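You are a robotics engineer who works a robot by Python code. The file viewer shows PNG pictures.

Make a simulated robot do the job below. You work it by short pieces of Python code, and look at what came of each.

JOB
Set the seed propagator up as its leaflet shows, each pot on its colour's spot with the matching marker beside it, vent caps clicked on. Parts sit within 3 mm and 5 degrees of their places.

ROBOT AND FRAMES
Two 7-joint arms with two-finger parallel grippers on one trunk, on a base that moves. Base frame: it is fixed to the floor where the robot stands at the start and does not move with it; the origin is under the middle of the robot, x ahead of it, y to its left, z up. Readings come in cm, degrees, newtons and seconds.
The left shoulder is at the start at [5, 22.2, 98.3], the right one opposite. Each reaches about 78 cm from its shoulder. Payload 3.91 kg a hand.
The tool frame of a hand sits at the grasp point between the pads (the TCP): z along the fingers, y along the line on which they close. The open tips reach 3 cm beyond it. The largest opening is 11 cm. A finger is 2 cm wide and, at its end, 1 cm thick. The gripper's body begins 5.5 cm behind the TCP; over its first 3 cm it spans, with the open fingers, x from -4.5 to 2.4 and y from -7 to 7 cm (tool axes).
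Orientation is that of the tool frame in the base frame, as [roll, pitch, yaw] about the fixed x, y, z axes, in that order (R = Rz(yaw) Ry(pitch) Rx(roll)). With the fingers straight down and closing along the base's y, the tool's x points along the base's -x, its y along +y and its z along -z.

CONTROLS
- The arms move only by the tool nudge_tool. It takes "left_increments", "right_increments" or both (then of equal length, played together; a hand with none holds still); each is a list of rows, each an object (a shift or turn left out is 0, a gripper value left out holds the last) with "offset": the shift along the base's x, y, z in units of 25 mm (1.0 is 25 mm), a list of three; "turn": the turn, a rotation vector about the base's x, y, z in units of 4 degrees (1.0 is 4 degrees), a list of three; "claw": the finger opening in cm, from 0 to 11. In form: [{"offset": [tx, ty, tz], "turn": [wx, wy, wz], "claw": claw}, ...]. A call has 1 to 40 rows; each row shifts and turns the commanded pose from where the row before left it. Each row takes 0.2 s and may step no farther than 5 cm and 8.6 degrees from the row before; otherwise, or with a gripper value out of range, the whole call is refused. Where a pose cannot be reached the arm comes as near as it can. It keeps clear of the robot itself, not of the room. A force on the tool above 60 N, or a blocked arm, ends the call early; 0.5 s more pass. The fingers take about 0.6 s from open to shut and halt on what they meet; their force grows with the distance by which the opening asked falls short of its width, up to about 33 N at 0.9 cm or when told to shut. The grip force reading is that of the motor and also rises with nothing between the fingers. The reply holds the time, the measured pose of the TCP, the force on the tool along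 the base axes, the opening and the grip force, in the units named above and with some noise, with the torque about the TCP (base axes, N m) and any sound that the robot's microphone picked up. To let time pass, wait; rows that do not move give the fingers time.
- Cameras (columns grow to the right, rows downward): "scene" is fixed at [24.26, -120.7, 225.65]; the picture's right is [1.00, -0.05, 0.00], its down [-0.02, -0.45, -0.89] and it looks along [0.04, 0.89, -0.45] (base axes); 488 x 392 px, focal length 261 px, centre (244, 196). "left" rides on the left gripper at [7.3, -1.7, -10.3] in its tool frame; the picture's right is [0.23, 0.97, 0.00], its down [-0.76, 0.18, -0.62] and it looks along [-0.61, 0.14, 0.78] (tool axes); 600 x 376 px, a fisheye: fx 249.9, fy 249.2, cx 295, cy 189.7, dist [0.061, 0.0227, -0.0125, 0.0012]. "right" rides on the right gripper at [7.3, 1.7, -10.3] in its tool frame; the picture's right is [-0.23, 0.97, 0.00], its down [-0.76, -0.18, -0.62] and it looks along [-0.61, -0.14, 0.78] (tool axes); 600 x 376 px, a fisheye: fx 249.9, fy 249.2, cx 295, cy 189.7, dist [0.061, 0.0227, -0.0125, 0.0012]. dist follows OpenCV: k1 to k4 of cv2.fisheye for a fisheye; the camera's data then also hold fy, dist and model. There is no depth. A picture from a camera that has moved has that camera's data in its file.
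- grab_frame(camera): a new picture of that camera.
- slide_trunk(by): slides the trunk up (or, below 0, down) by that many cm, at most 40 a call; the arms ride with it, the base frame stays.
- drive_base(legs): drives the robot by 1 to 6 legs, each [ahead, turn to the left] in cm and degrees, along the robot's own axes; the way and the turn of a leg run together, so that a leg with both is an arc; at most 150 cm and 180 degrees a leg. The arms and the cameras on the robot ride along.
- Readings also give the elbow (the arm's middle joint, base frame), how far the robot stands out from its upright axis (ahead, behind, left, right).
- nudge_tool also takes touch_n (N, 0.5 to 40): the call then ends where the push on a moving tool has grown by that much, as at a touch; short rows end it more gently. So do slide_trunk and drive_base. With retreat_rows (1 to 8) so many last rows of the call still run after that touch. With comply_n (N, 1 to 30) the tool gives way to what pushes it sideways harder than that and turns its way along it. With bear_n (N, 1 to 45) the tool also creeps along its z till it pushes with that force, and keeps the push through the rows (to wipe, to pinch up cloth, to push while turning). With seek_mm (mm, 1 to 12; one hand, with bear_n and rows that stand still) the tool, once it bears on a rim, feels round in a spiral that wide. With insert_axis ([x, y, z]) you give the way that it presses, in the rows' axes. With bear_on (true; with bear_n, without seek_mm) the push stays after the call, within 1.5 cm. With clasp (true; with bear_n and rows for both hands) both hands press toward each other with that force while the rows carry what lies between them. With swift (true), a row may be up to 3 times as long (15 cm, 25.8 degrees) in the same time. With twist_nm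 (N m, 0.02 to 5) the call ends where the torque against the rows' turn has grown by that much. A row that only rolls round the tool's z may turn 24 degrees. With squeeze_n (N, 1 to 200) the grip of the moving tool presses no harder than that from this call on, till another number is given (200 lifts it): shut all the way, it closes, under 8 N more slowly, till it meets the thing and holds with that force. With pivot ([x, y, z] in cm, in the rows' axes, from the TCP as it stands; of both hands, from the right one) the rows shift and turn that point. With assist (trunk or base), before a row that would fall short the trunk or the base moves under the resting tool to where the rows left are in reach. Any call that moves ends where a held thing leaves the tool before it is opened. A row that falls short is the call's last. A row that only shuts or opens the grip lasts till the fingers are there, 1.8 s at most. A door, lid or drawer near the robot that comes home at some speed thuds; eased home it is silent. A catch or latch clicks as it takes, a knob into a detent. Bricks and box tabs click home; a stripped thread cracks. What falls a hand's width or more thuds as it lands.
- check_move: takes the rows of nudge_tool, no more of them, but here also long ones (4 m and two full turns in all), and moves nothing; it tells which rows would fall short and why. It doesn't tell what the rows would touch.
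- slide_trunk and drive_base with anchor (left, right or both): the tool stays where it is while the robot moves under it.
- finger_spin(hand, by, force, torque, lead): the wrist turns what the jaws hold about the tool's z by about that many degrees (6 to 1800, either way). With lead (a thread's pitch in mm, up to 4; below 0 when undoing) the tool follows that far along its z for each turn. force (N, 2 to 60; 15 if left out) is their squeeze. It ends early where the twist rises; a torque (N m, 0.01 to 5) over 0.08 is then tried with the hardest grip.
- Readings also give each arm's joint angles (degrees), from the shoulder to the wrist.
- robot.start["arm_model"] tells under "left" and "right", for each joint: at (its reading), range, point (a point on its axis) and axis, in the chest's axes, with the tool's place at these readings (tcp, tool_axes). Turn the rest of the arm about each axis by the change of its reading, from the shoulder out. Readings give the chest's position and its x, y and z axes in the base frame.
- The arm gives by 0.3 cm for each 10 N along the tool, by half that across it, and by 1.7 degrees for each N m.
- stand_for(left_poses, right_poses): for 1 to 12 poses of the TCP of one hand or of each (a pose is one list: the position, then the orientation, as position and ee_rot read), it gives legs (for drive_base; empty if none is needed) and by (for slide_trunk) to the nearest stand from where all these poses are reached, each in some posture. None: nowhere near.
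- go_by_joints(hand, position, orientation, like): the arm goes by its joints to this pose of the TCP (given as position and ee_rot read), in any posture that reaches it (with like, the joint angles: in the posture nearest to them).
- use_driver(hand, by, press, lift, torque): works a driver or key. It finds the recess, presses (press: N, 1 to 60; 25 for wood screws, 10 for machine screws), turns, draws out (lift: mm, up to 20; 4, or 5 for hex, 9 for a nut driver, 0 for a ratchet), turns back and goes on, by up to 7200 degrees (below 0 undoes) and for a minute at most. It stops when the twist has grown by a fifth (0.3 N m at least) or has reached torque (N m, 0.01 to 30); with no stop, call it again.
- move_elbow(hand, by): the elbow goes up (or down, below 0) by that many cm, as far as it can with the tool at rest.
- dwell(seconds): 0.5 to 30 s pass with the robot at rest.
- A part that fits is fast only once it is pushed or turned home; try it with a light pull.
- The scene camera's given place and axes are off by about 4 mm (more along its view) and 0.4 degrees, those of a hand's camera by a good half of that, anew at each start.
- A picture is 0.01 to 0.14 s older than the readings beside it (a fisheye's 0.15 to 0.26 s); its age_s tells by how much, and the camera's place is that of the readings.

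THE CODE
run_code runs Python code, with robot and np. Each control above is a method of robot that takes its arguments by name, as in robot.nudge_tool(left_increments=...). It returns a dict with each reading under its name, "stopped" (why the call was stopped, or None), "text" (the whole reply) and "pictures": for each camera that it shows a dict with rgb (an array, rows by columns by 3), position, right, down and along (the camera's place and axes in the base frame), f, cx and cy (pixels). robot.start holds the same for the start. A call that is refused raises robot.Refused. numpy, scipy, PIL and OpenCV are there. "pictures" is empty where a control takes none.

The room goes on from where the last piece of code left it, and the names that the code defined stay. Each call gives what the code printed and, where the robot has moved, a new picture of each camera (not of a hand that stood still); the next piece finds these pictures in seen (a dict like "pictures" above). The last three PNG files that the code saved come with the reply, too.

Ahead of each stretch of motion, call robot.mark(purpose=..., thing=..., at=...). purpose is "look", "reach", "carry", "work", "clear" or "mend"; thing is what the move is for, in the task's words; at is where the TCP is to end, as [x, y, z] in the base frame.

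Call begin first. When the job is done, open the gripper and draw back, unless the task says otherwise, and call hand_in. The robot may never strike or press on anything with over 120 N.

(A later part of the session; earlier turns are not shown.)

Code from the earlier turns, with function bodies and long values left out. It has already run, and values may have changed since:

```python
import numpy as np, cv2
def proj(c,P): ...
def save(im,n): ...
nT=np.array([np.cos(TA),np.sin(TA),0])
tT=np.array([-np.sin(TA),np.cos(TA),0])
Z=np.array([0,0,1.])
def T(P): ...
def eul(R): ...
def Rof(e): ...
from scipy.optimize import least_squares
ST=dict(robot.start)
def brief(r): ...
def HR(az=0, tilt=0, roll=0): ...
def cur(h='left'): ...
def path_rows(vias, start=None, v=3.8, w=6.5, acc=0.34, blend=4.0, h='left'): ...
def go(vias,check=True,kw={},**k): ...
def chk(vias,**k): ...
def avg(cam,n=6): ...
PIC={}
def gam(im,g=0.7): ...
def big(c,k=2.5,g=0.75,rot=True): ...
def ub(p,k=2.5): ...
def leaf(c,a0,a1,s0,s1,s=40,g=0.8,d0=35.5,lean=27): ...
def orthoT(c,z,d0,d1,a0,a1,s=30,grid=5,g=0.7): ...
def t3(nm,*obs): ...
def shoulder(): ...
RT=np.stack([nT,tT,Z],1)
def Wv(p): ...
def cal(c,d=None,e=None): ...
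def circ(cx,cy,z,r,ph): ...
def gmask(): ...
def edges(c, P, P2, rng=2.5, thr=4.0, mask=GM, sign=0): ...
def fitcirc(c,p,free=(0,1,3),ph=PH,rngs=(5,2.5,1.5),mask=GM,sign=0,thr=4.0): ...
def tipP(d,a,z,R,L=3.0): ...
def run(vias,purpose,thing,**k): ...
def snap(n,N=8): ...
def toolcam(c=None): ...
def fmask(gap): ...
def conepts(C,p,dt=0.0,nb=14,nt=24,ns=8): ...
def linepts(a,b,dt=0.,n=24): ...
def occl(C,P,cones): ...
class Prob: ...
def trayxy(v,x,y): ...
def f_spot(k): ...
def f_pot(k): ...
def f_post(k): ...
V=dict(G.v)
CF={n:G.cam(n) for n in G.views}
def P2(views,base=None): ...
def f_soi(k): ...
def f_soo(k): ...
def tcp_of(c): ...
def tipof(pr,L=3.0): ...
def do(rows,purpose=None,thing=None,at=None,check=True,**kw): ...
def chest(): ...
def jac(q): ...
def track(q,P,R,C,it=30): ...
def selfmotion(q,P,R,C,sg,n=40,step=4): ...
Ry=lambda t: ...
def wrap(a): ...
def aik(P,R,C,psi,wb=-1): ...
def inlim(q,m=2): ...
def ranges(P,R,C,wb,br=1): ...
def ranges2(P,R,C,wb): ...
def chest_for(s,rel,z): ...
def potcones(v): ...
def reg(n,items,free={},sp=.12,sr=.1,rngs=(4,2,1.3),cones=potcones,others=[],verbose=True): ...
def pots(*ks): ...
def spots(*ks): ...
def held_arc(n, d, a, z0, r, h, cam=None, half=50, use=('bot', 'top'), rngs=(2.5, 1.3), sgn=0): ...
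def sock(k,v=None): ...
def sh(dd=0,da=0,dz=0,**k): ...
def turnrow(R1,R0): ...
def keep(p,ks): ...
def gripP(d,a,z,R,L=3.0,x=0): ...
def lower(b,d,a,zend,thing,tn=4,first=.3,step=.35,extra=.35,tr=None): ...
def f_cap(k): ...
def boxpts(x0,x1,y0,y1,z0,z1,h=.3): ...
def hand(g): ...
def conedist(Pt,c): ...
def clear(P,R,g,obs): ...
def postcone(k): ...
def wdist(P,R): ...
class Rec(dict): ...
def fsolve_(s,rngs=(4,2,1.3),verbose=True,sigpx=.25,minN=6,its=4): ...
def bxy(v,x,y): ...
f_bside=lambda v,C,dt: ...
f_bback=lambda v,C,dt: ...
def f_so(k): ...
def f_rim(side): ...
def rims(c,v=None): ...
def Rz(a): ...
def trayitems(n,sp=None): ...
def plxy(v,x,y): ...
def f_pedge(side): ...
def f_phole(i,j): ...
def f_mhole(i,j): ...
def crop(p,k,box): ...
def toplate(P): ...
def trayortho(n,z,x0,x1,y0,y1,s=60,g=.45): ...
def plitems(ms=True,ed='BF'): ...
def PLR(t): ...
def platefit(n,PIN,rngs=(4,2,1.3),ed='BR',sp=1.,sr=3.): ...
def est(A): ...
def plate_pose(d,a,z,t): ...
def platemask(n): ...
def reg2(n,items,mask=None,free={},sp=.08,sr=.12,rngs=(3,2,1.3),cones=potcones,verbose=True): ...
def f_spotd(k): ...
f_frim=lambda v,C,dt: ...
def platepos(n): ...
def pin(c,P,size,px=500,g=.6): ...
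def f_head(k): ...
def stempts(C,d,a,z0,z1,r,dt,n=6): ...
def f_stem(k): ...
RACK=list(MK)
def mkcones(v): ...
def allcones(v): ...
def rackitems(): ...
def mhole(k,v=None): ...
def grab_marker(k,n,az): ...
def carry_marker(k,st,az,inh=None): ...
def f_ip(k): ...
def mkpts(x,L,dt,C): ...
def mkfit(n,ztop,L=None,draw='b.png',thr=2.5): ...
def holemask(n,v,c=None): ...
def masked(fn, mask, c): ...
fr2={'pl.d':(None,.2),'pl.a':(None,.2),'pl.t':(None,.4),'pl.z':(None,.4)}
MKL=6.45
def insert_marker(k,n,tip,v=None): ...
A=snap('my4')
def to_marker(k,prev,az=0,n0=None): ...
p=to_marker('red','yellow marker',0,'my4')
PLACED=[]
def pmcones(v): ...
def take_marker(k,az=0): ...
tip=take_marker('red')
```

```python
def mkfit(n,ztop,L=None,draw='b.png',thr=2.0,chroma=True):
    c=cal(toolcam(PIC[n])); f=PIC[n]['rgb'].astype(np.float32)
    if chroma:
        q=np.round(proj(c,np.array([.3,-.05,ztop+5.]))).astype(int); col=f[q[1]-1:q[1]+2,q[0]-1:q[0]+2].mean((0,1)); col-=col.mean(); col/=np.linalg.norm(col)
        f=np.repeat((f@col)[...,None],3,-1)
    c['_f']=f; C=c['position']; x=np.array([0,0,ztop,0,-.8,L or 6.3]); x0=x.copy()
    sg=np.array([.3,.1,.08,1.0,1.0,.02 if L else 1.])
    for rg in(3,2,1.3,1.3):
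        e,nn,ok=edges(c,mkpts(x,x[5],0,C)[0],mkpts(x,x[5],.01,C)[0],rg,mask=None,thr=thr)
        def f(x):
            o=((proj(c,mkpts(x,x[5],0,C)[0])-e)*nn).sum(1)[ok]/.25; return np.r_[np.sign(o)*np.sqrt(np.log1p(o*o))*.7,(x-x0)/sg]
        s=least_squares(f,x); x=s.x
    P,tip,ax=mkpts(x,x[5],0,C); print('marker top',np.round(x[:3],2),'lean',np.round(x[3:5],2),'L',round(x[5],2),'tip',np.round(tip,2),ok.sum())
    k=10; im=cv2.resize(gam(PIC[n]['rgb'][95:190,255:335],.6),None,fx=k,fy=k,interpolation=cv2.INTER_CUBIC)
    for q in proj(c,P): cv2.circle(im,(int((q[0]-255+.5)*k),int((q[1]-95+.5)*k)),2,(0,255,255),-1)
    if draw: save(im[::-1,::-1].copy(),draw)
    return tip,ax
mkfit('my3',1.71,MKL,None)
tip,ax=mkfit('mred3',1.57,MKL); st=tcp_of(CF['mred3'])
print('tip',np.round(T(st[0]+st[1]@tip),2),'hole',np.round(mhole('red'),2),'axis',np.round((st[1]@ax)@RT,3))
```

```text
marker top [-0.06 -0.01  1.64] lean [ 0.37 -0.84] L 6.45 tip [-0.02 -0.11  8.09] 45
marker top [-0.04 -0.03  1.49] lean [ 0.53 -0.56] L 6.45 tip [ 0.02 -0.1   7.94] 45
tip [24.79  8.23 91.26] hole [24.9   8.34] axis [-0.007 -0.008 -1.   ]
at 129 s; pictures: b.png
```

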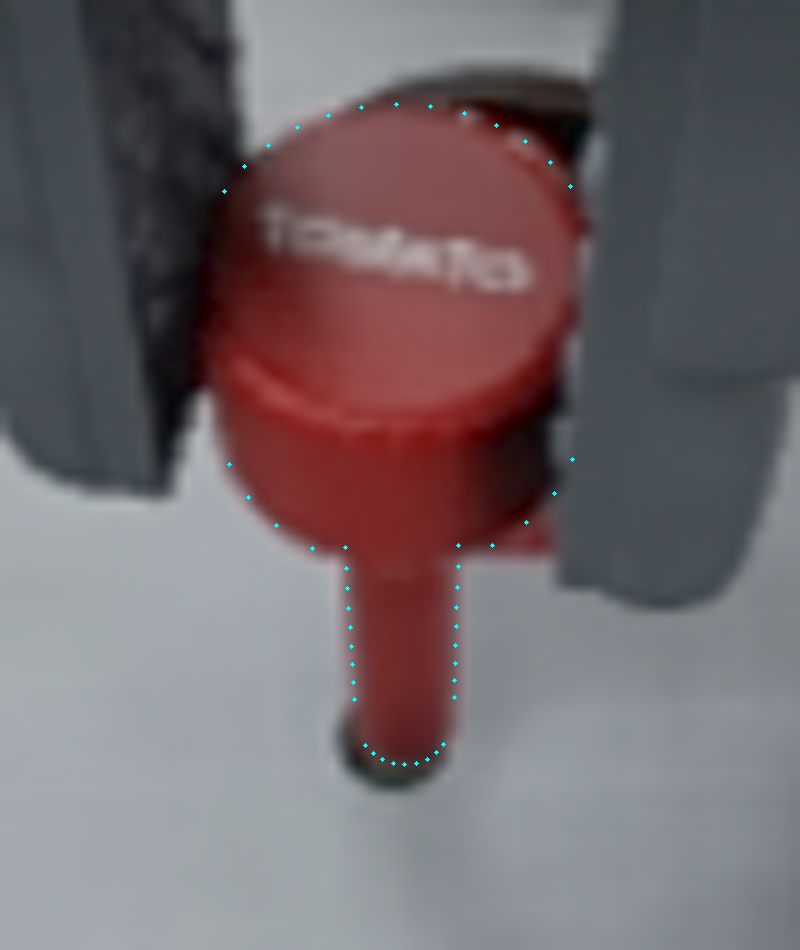

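```python
def finish_marker(k,tip):
    r=insert_marker(k,'m%s3'%k,tip); c=cur(); z=T(c[0]+c[1]@tip)[2]
    A=snap('m%s4'%k); save(big(A,5,.6)[700:1700,1000:2100],'c.png')
    ok=z<V['tr.z']+.3
    if ok: PLACED.append(k)
    return ok
if finish_marker('red',tip): p=to_marker('blue','red marker',0,'mred4')
```

```text
t 132.2 stop stopped in row 11 (left hand): the force on the tool changed by as much as was asked; the commanded pose now lies on the row's line, as far along as the tool got | T [25.01  8.47 95.54] rot [180.0, 0.1, -173.5] F [1.8, -0.7, -0.1] gap 2.09 12.3 | q [84.4, 64.0, -74.9, 94.9, 88.3, -100.3, 91.8] elb [ 24.  37. 109.]
["stopped in row 11 (left hand): the force on the tool changed by as much as was asked; the commanded pose now lies on the row's line, as far along as the tool got"]
tip now [25.    8.37 87.6 ] hole [24.9   8.34]
t 132.8 stop None | T [25.01  8.48 95.53] rot [179.9, 0.1, -173.5] F [-0.6, 0.2, 0.5] gap 3.09 0.0 | q [84.4, 64.0, -74.9, 94.9, 88.3, -100.3, 91.8] elb [ 24.  37. 109.]
t 137.6 stop None | T [38.71 70.06 98.1 ] rot [179.9, -0.2, -172.8] F [-0.8, -0.6, 0.3] gap 3.09 0.1 | q [79.0, 122.6, -77.3, 48.1, 92.0, -96.6, -11.6] elb [ 11.  62. 114.]
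mblue1/mpurple 31 0.14; mblue1/mwhite 32 0.25; mblue1/morange 29 0.34; mblue1/mblue 32 0.08; mblue1/red 12 0.65; mblue1/yellow 13 0.82; mblue1/orange 27 0.36
view adj [-0.08 -0.06  0.07 -0.06  0.04 -0.15] sd [0.03 0.02 0.03 0.07 0.1  0.04]
mblue.d=38.67(0.02), mblue.a=70.19(0.01)
[38.65 70.07 94.95] [ 179.98   -0.27 -172.7 ] reading [38.69 70.06 95.1 ]
at 138 s; pictures: scene, left, c.png, a.png
```

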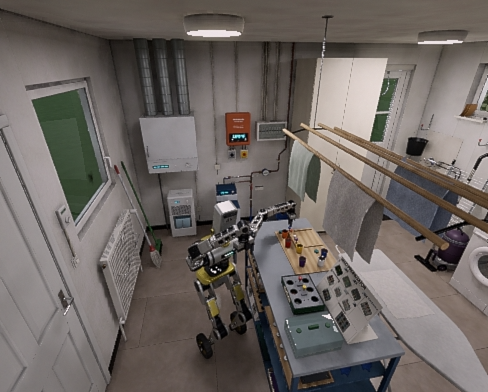

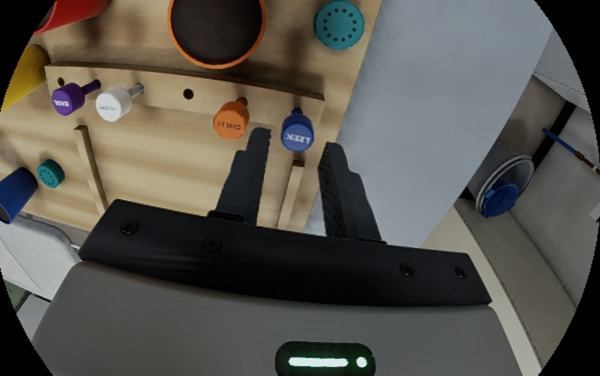

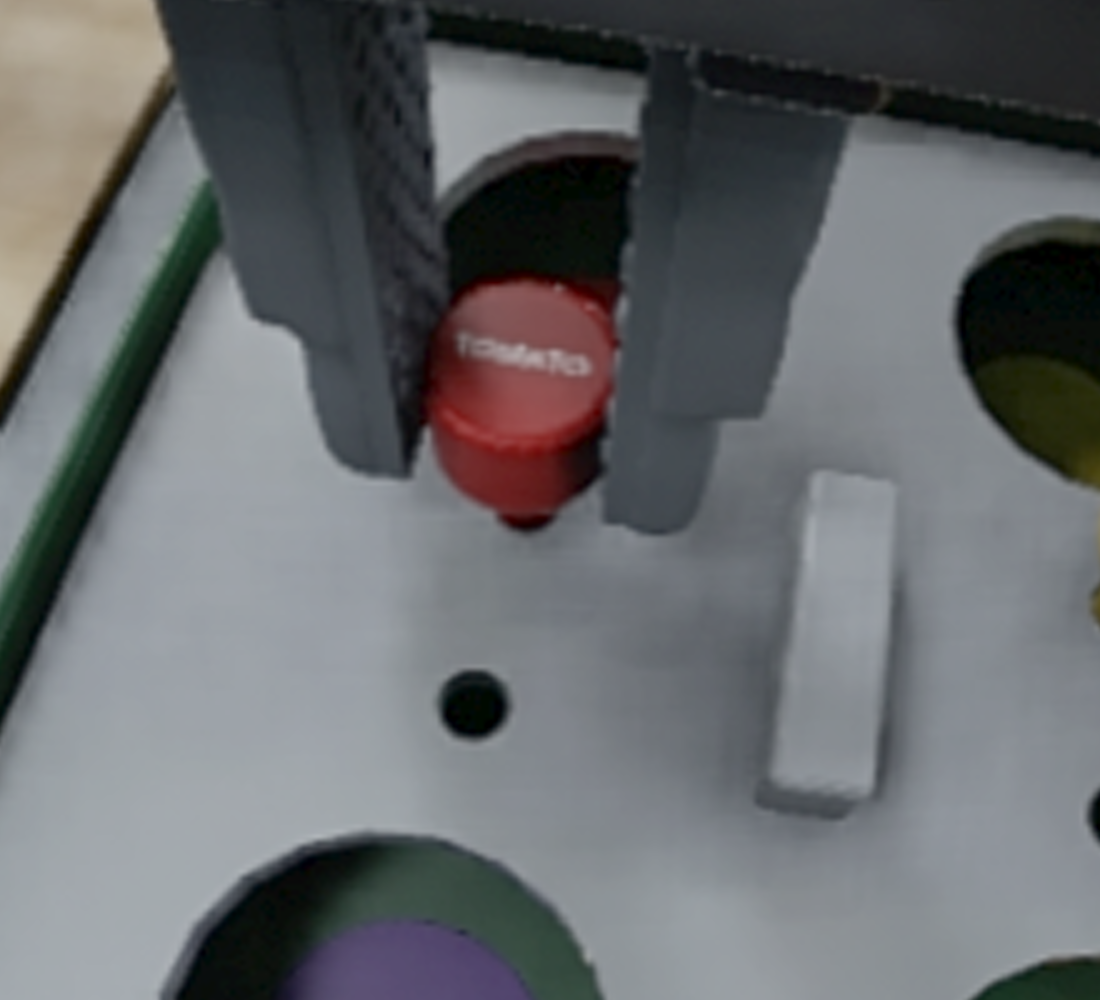

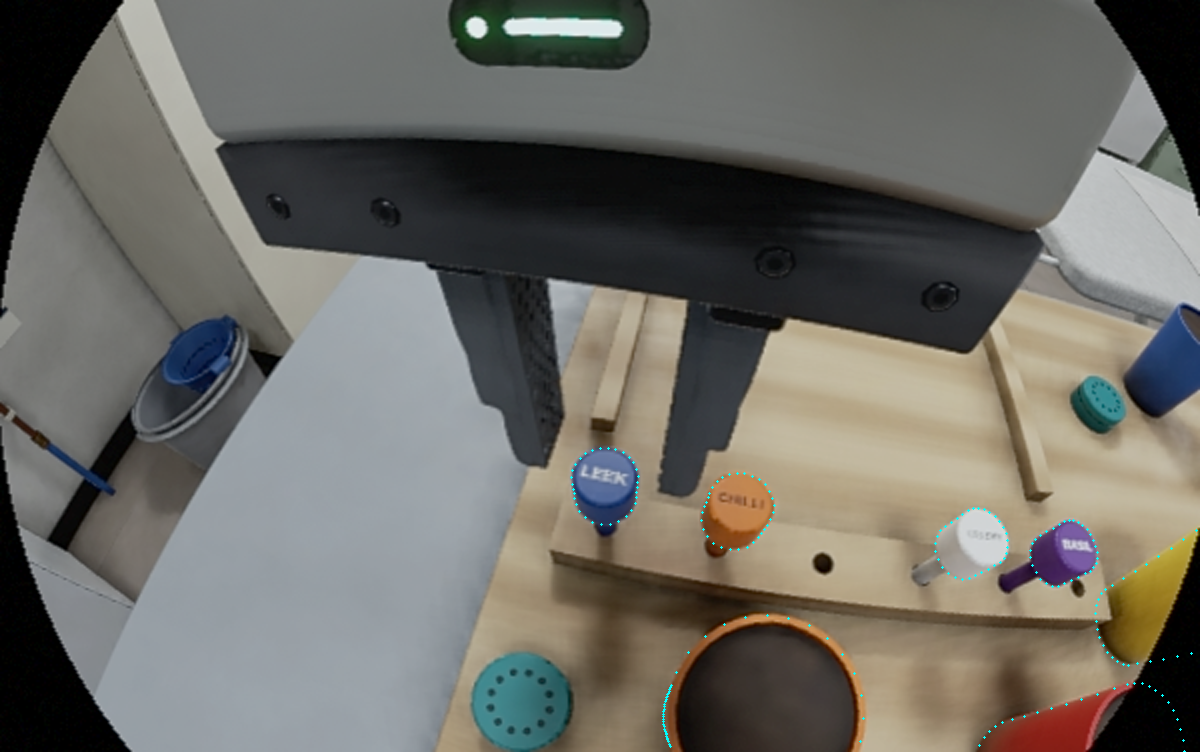

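```python
tip=take_marker('blue')
```

```text
t 139.9 stop None | T [38.53 70.32 95.09] rot [-180.0, 0.3, -172.2] F [-0.6, -0.4, 0.3] gap 2.11 13.0 | q [83.8, 123.5, -83.6, 50.1, 91.8, -92.9, -10.5] elb [ 11.  63. 113.]
view adj [ 0.09 -0.11 -0.1   0.02  0.05  0.04] sd [0.02 0.02 0.02 0.07 0.09 0.04]

tips z [91.89 92.09 91.87]
t 145.9 stop None | T [24.53 -7.78 99.49] rot [-179.7, -0.4, -173.8] F [-0.8, 1.2, 0.2] gap 2.07 12.9 | q [94.4, 29.0, -79.8, 47.7, 85.0, -101.4, 79.6] elb [ 18.  20. 113.]
mblue3/h11 23 0.08; mblue3/h10 9 0.11; mblue3/h-11 24 0.10; mblue3/h-10 24 0.14; mblue3/h-1-1 17 0.09; mblue3/m11 9 0.23; mblue3/m1-1 8 0.38; mblue3/m-11 12 0.10; mblue3/m-10 12 0.20; mblue3/m-1-1 12 0.34; mblue3/rimB 13 0.13; mblue3/rimF 9 0.99; mblue3/rimL 24 0.08; mblue3/rimR 13 0.85
view adj [-0.01 -0.01  0.05  0.06 -0.08 -0.05] sd [0.02 0.02 0.02 0.06 0.06 0.03]

marker top [-0.1  -0.03  1.69] lean [ 0.42 -0.53] L 6.45 tip [-0.05 -0.09  8.14] 45
tip [24.52 -7.81 91.26] hole [24.6  -7.65] axis [-0.013 -0.013 -1.   ]
at 146 s; pictures: scene, left, a.png, b.png
```

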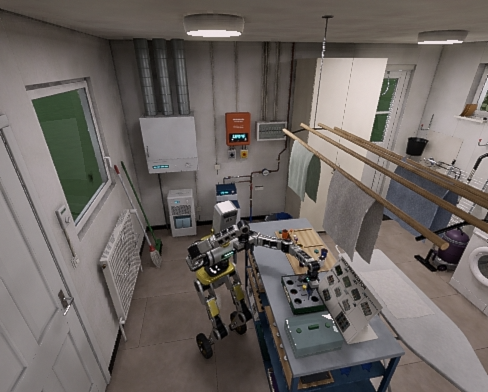

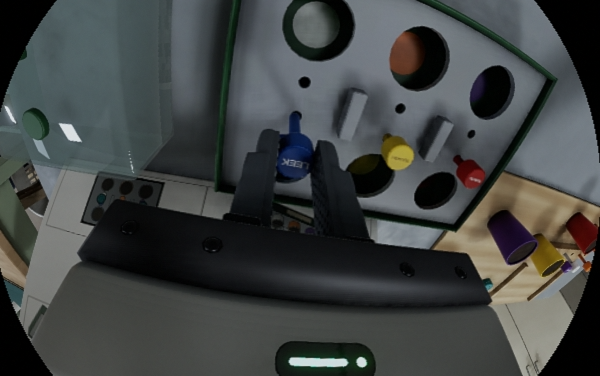

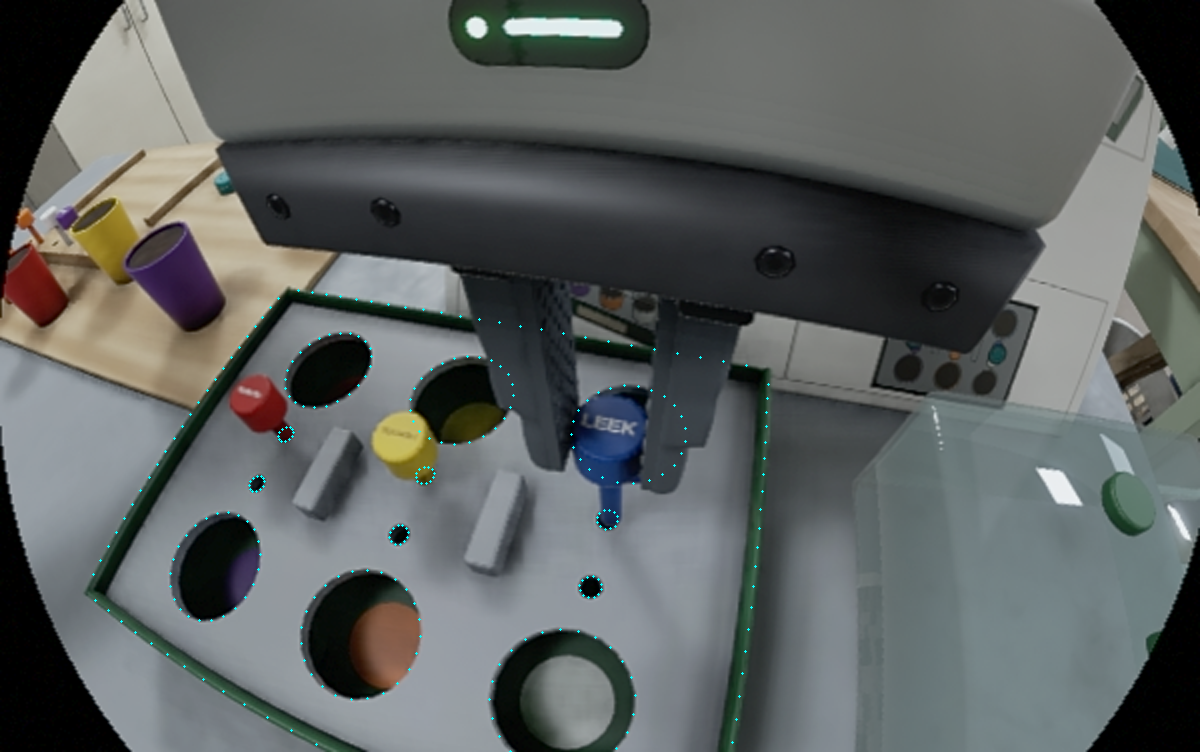

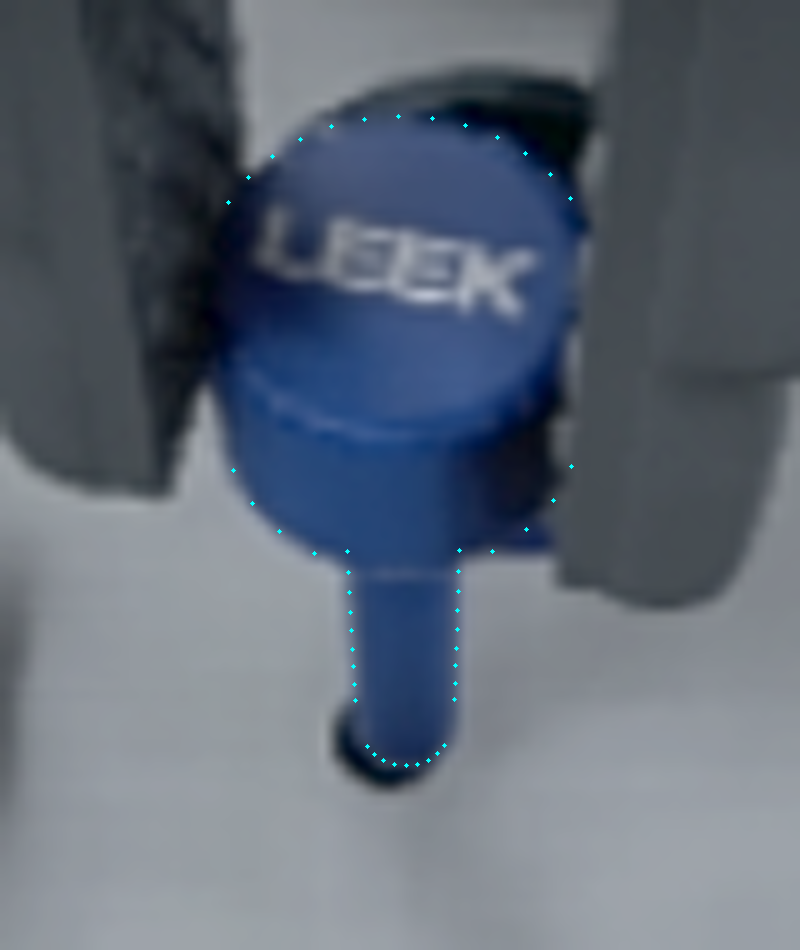

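```python
if finish_marker('blue',tip): p=to_marker('purple','blue marker',0,'mblue4')
```

```text
t 148.9 stop stopped in row 11 (left hand): the force on the tool changed by as much as was asked; the commanded pose now lies on the row's line, as far along as the tool got | T [24.74 -7.46 95.9 ] rot [-179.6, -0.5, -173.7] F [0.0, -0.5, 0.8] gap 2.07 13.0 | q [90.1, 30.8, -79.4, 50.6, 83.8, -97.9, 80.5] elb [ 19.  21. 111.]
["stopped in row 11 (left hand): the force on the tool changed by as much as was asked; the commanded pose now lies on the row's line, as far along as the tool got"]
tip now [24.71 -7.61 87.76] hole [24.6  -7.65]
t 149.4 stop None | T [24.73 -7.46 95.9 ] rot [-179.6, -0.5, -173.7] F [0.0, -1.0, 0.3] gap 3.1 0.1 | q [90.1, 30.8, -79.4, 50.7, 83.8, -97.9, 80.5] elb [ 19.  21. 111.]
t 154.2 stop None | T [38.67 52.32 98.13] rot [179.9, 0.3, -172.4] F [-0.5, 0.1, -0.4] gap 3.1 0.1 | q [78.3, 121.7, -75.0, 82.4, 95.3, -95.4, 24.2] elb [ 12.  62. 114.]
mpurple1/mpurple 32 0.13; mpurple1/mwhite 17 0.24; mpurple1/morange 31 0.43; mpurple1/red 11 0.59; mpurple1/yellow 48 0.38; mpurple1/orange 51 0.37
view adj [-0.05  0.02  0.19  0.    0.12 -0.17] sd [0.03 0.03 0.01 0.07 0.08 0.03]
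mpurple.d=38.72(0.01), mpurple.a=52.22(0.01)
[38.55 52.3  95.1 ] [ 179.95    0.23 -172.48] reading [38.69 52.33 95.13]
at 154 s; pictures: scene, left, c.png, a.png
```

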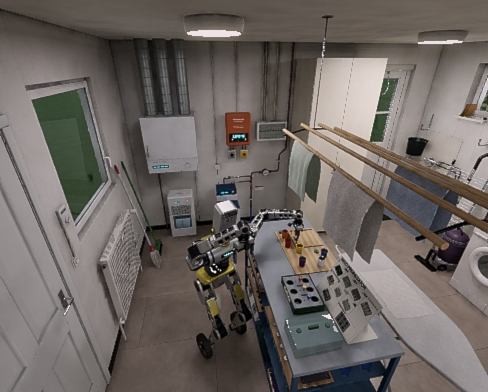

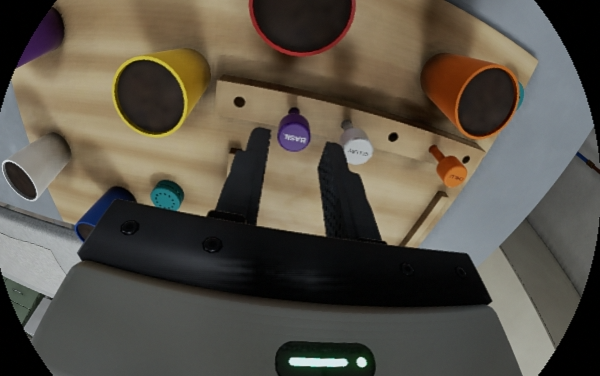

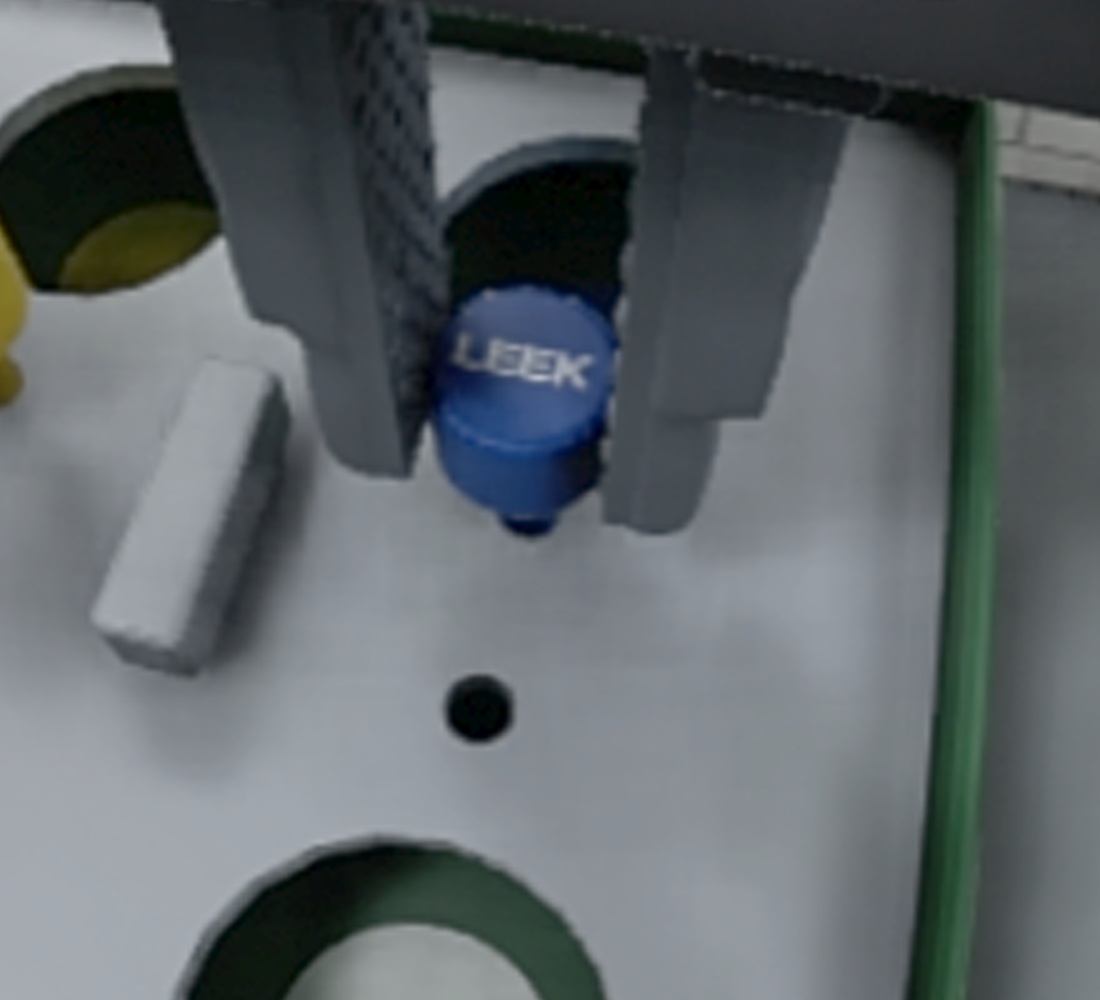

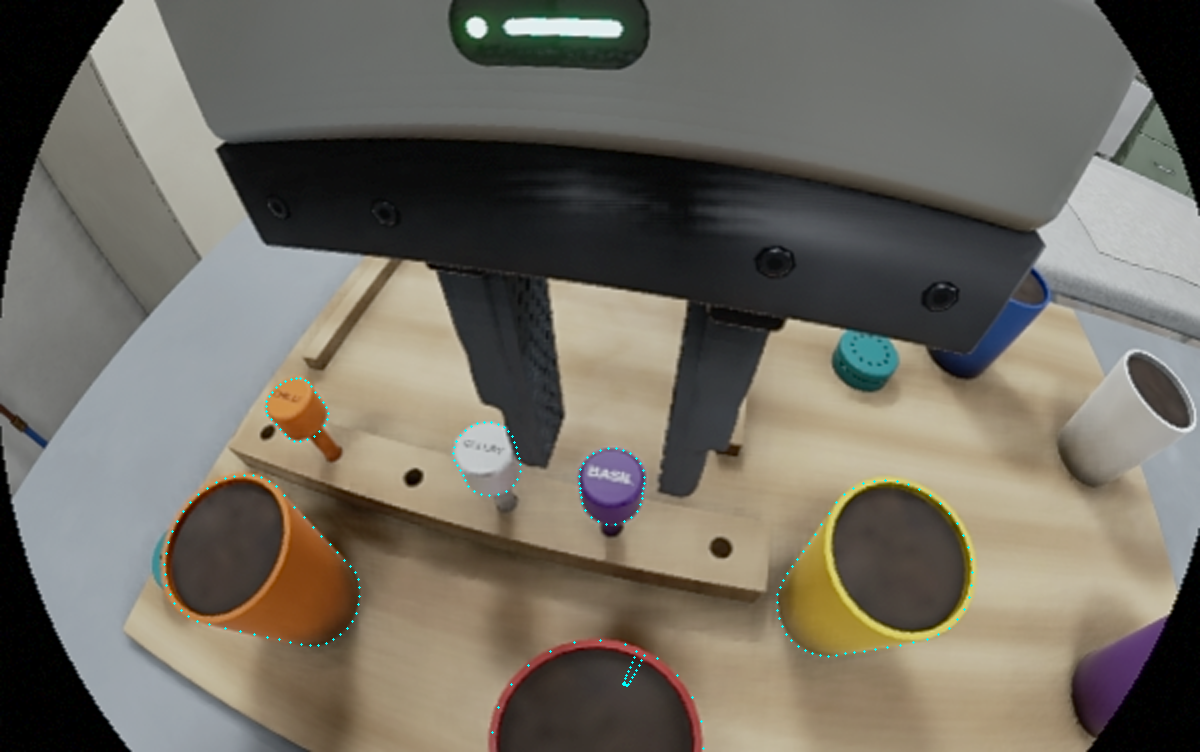

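```python
tip=take_marker('purple')
```

```text
t 156.3 stop None | T [38.9  52.45 94.84] rot [180.0, 0.0, -172.3] F [0.4, -0.4, 0.8] gap 2.11 13.1 | q [79.2, 121.2, -81.3, 82.3, 95.5, -90.3, 24.0] elb [ 11.  62. 113.]
view adj [ 0.02  0.05  0.04 -0.02  0.02 -0.07] sd [0.02 0.02 0.01 0.05 0.07 0.03]

tips z [91.81 91.84 91.87]
t 160.6 stop None | T [22.13  8.27 99.29] rot [179.8, 0.1, -173.8] F [-0.2, 0.6, 0.5] gap 2.11 13.0 | q [87.5, 62.4, -72.6, 98.7, 91.1, -105.4, 97.4] elb [ 25.  36. 111.]
mpurple3/h11 8 0.07; mpurple3/h10 19 0.13; mpurple3/h1-1 19 0.11; mpurple3/h-11 24 0.15; mpurple3/h-10 24 0.12; mpurple3/h-1-1 24 0.22; mpurple3/m1-1 8 0.30; mpurple3/m-11 8 0.38; mpurple3/m-10 12 0.27; mpurple3/m-1-1 12 0.17; mpurple3/rimL 12 0.22; mpurple3/rimR 20 0.18
view adj [-0.   -0.13 -0.06  0.13  0.12 -0.11] sd [0.02 0.02 0.02 0.06 0.06 0.04]

marker top [ 0.05 -0.02  1.63] lean [ 0.17 -0.68] L 6.45 tip [ 0.07 -0.09  8.08] 44
tip [21.99  8.18 91.17] hole [22.1  8.4] axis [-0.002 -0.005 -1.   ]
at 161 s; pictures: scene, left, a.png, b.png
```

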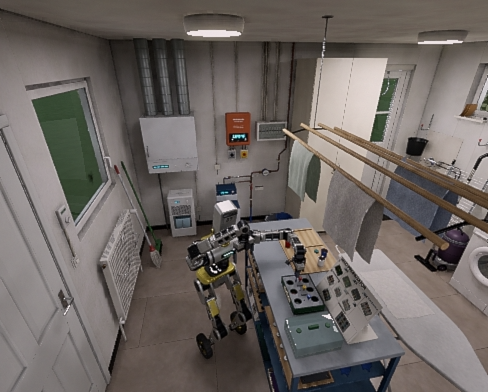

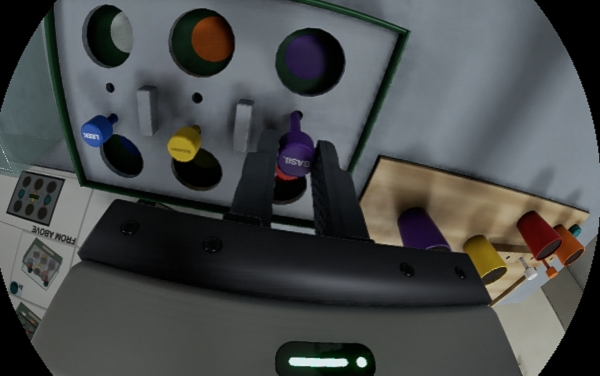

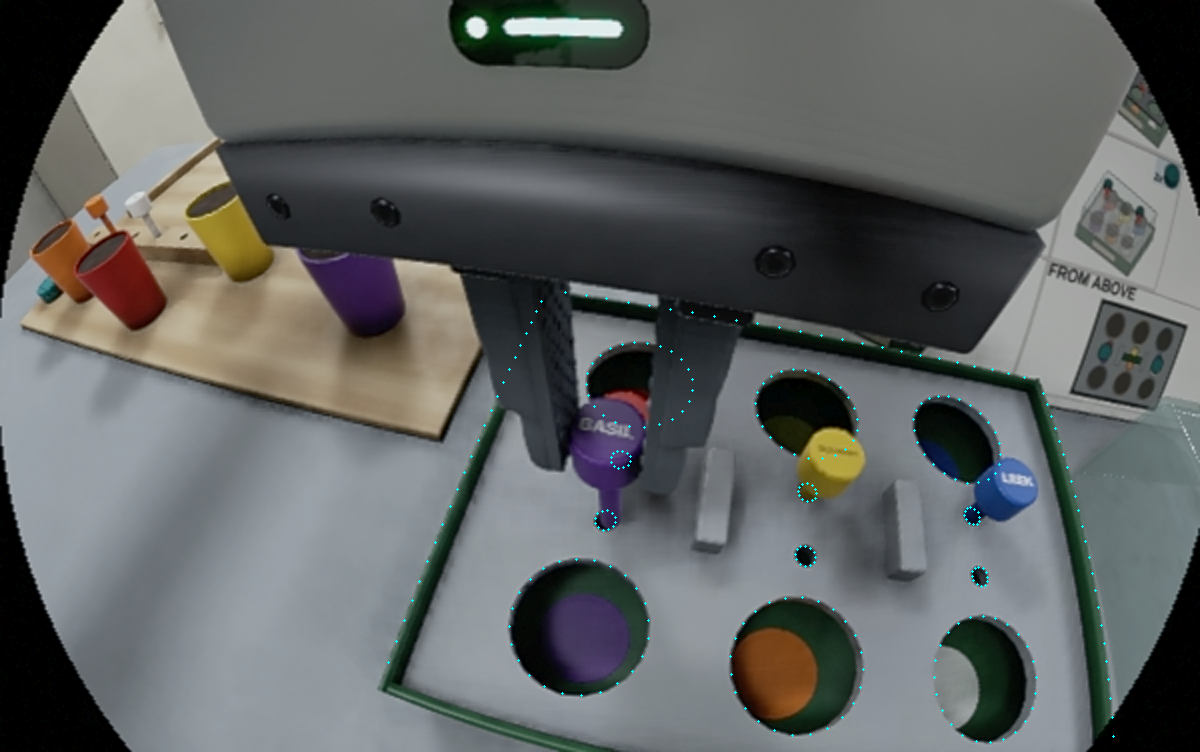

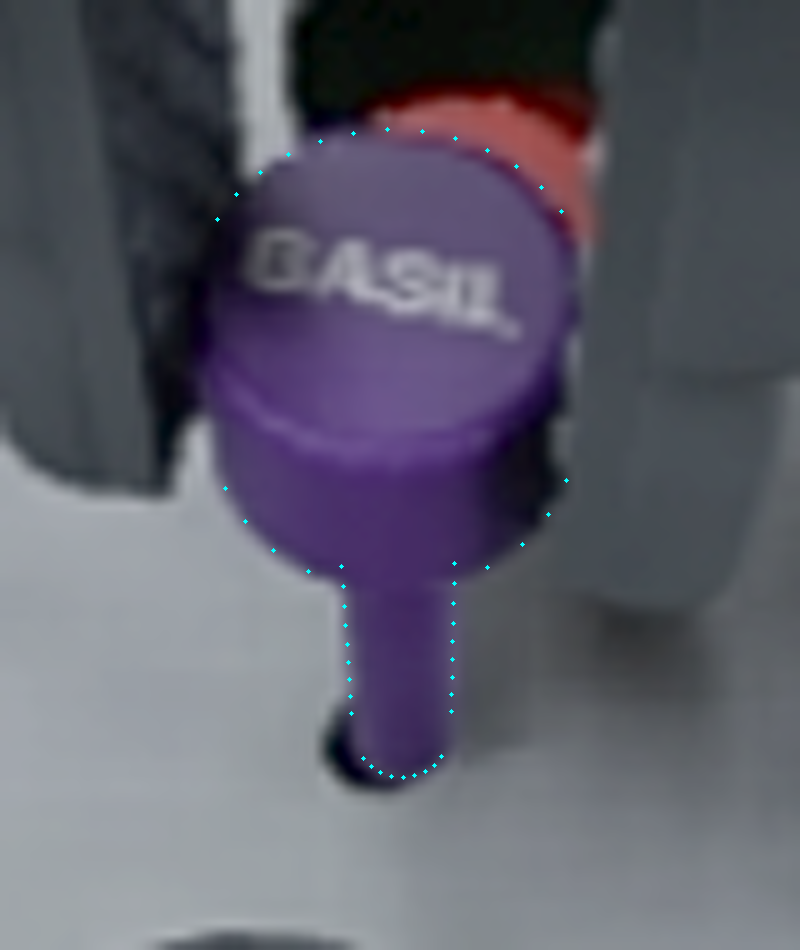

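```python
if finish_marker('purple',tip): p=to_marker('orange','purple marker',0,'mpurple4')
```

```text
t 163.6 stop stopped in row 11 (left hand): the force on the tool changed by as much as was asked; the commanded pose now lies on the row's line, as far along as the tool got | T [22.3   8.47 95.58] rot [179.8, 0.1, -173.7] F [-0.1, 0.2, 0.1] gap 2.11 13.4 | q [82.9, 63.9, -73.7, 100.2, 88.6, -100.5, 96.9] elb [ 24.  37. 110.]
["stopped in row 11 (left hand): the force on the tool changed by as much as was asked; the commanded pose now lies on the row's line, as far along as the tool got"]
tip now [22.24  8.41 87.5 ] hole [22.1  8.4]
t 164.2 stop None | T [22.29  8.46 95.58] rot [179.8, 0.1, -173.7] F [-0.1, -1.2, -0.6] gap 3.11 0.0 | q [82.9, 63.9, -73.7, 100.3, 88.6, -100.5, 97.0] elb [ 24.  37. 110.]
t 168.8 stop None | T [38.54 65.86 97.97] rot [-179.9, -0.3, -172.4] F [0.3, -0.7, 0.1] gap 3.11 0.0 | q [78.1, 125.1, -78.3, 60.2, 95.1, -95.3, -1.4] elb [ 10.  63. 114.]
morange1/mwhite 31 0.31; morange1/morange 32 0.13; morange1/red 20 0.31; morange1/yellow 27 0.71; morange1/orange 17 0.08
view adj [ 0.02 -0.11  0.19 -0.04 -0.02 -0.14] sd [0.03 0.02 0.02 0.08 0.09 0.05]
morange.d=38.65(0.02), morange.a=65.71(0.01)
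[38.53 65.63 95.02] [-1.7981e+02 -7.0000e-02 -1.7243e+02] reading [38.52 65.86 94.97]
at 169 s; pictures: scene, left, c.png, a.png
```

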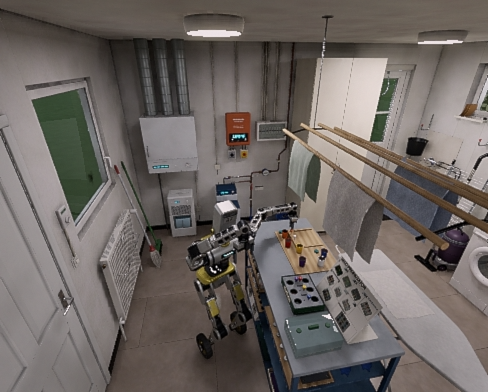

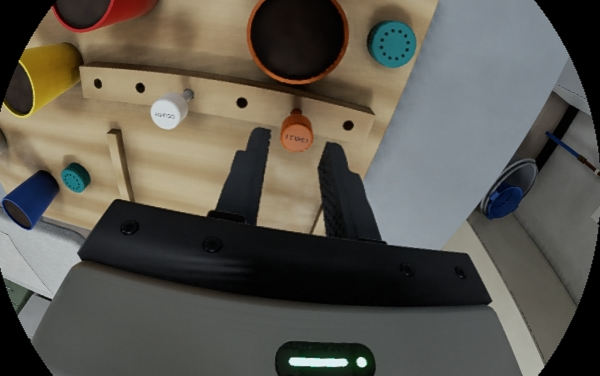

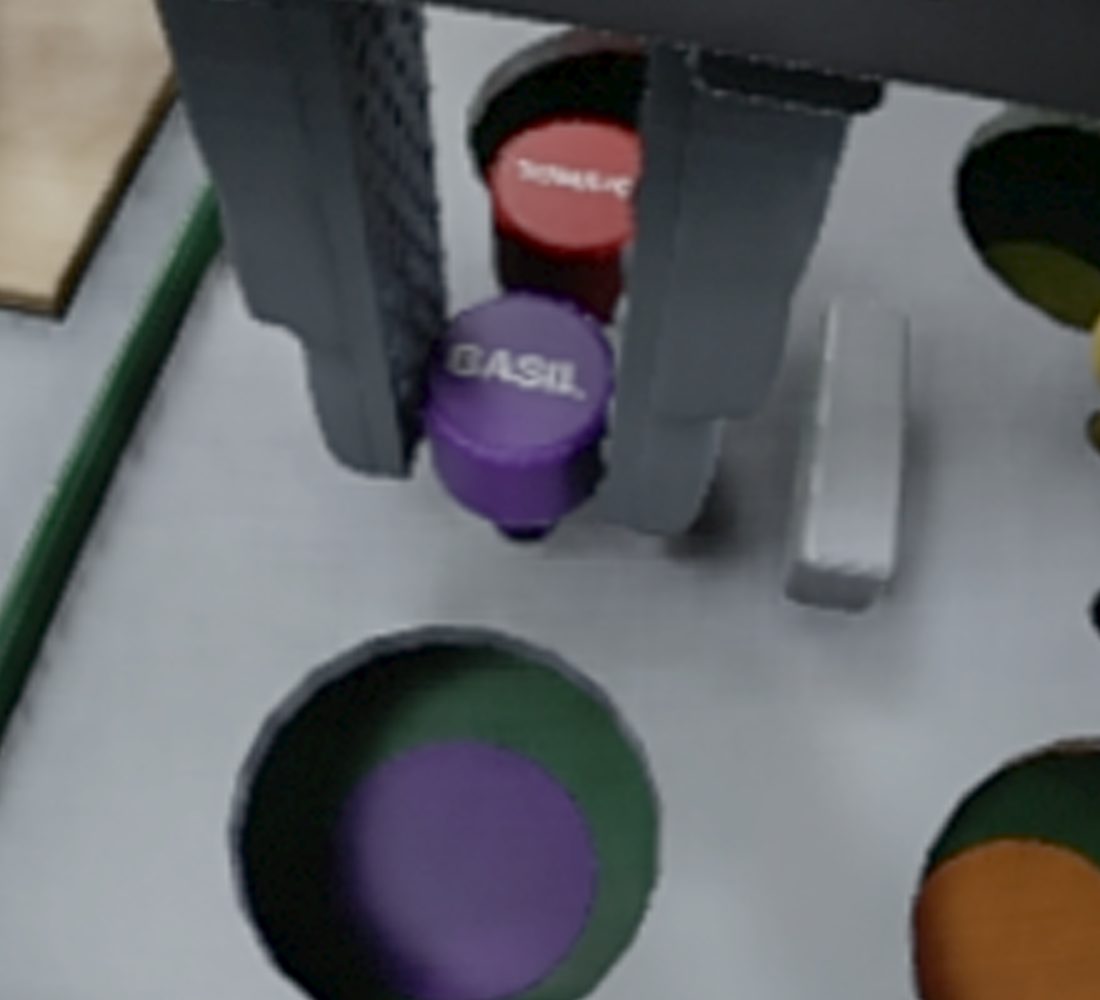

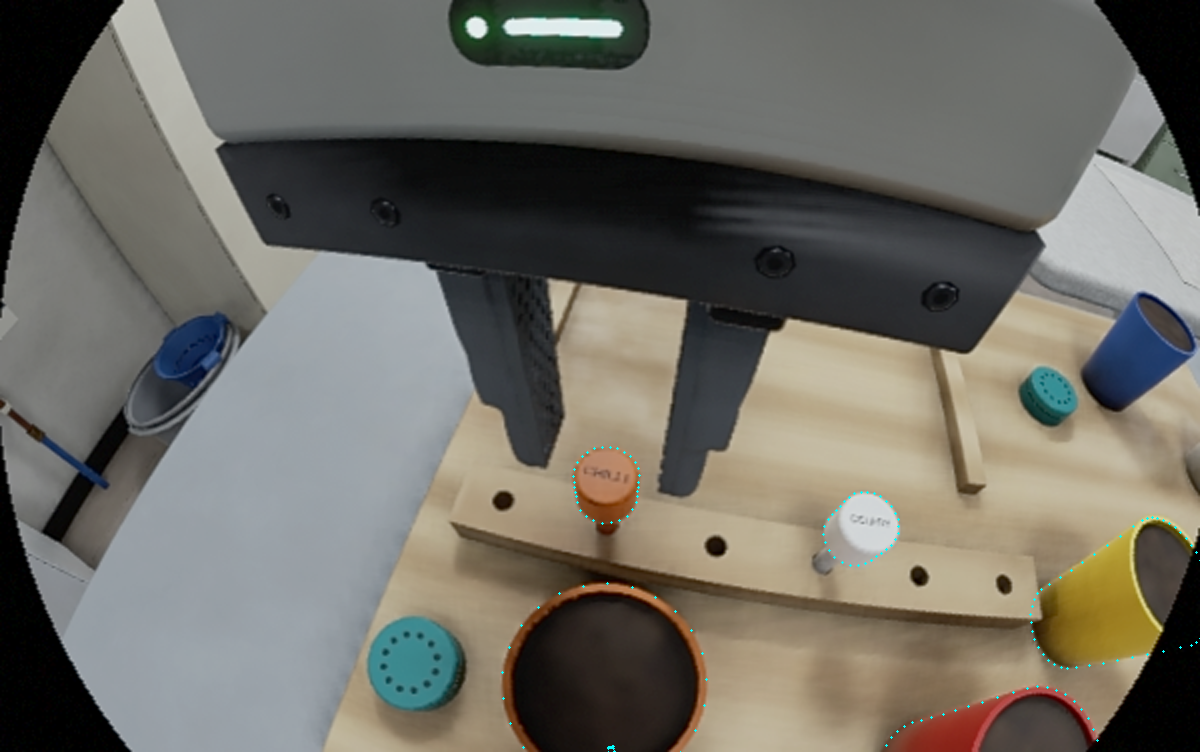

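```python
tip=take_marker('orange')
```

```text
t 170.8 stop None | T [38.77 65.68 94.87] rot [-179.9, -0.2, -172.4] F [-0.5, -0.5, 1.1] gap 2.09 13.3 | q [81.6, 124.8, -84.5, 61.0, 94.9, -91.2, -1.0] elb [ 10.  63. 113.]
view adj [ 0.04 -0.02 -0.01  0.    0.02  0.05] sd [0.02 0.02 0.03 0.08 0.1  0.06]

tips z [91.76 91.87 91.87]
t 176.1 stop None | T [21.88  0.41 99.39] rot [179.7, -0.1, -173.7] F [0.1, 0.8, 0.6] gap 2.09 13.1 | q [93.1, 47.9, -80.8, 81.1, 90.3, -101.9, 94.6] elb [ 23.  28. 113.]
morange3/h10 8 0.10; morange3/h1-1 19 0.18; morange3/h-11 24 0.13; morange3/h-10 24 0.20; morange3/h-1-1 23 0.16; morange3/m11 6 0.23; morange3/m-10 9 0.47; morange3/m-1-1 12 0.23; morange3/rimL 13 0.26; morange3/rimR 23 0.32
view adj [-0.01 -0.14 -0.02  0.2   0.04  0.01] sd [0.02 0.03 0.01 0.06 0.07 0.04]

marker top [ 0.1  -0.    1.53] lean [ 0.57 -0.48] L 6.45 tip [ 0.16 -0.06  7.98] 44
tip [21.75  0.36 91.28] hole [21.95  0.4 ] axis [-0.009  0.    -1.   ]
at 176 s; pictures: scene, left, a.png, b.png
```

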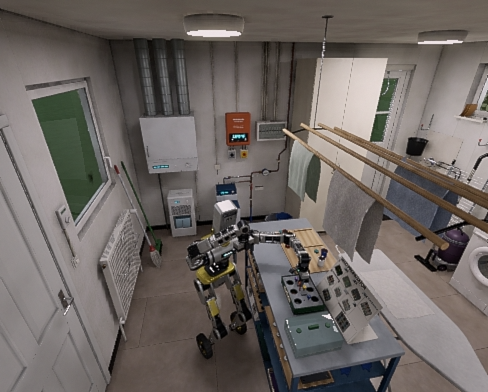

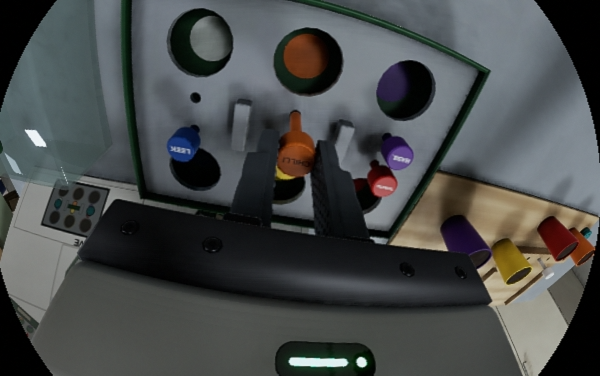

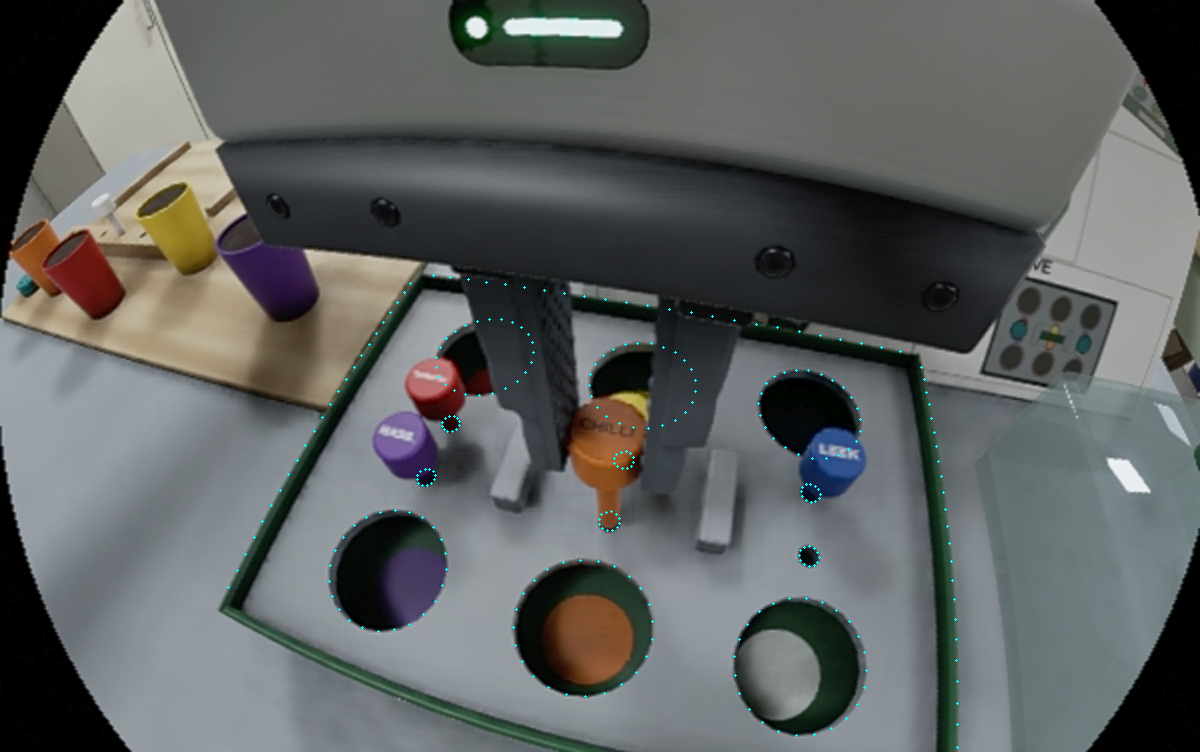

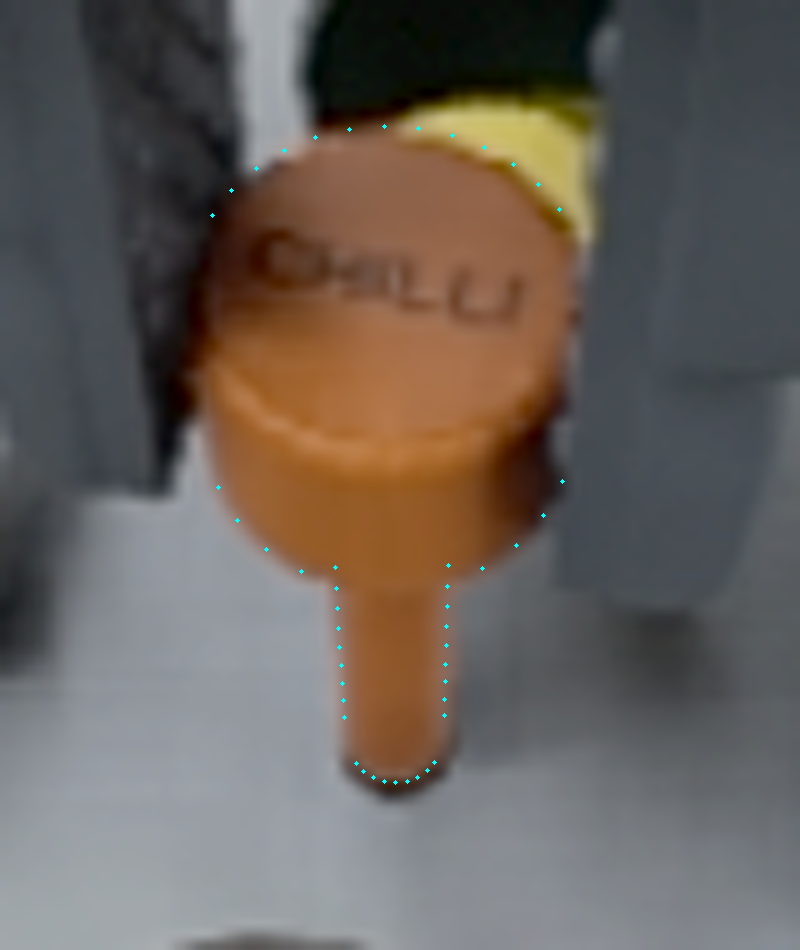

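```python
if finish_marker('orange',tip): p=to_marker('white','orange marker',0,'morange4')
```

```text
t 179.1 stop stopped in row 11 (left hand): the force on the tool changed by as much as was asked; the commanded pose now lies on the row's line, as far along as the tool got | T [22.04  0.46 95.67] rot [179.7, -0.1, -173.7] F [0.2, 0.2, 0.4] gap 2.09 13.2 | q [89.8, 48.7, -82.3, 82.2, 88.9, -97.7, 94.6] elb [ 23.  29. 111.]
["stopped in row 11 (left hand): the force on the tool changed by as much as was asked; the commanded pose now lies on the row's line, as far along as the tool got"]
tip now [21.86  0.45 87.69] hole [21.95  0.4 ]
t 179.7 stop None | T [22.04  0.46 95.65] rot [179.7, -0.1, -173.7] F [0.1, -0.2, 0.3] gap 3.07 0.2 | q [89.8, 48.7, -82.3, 82.2, 88.9, -97.7, 94.6] elb [ 23.  29. 111.]
t 184.2 stop None | T [38.74 56.47 97.99] rot [-179.8, 0.1, -172.8] F [0.1, 0.2, 0.9] gap 3.07 0.1 | q [78.8, 123.9, -77.0, 77.1, 95.4, -94.8, 16.2] elb [ 11.  63. 115.]
mwhite1/mwhite 31 0.38; mwhite1/red 29 0.39; mwhite1/yellow 50 0.38; mwhite1/orange 47 0.35
view adj [ 0.    0.04  0.01  0.15  0.14 -0.12] sd [0.02 0.02 0.01 0.07 0.08 0.03]
mwhite.d=38.71(0.02), mwhite.a=56.72(0.01)
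[38.61 56.58 95.02] [-1.799e+02 -1.000e-02 -1.729e+02] reading [38.75 56.46 94.99]
at 184 s; pictures: scene, left, c.png, a.png
```

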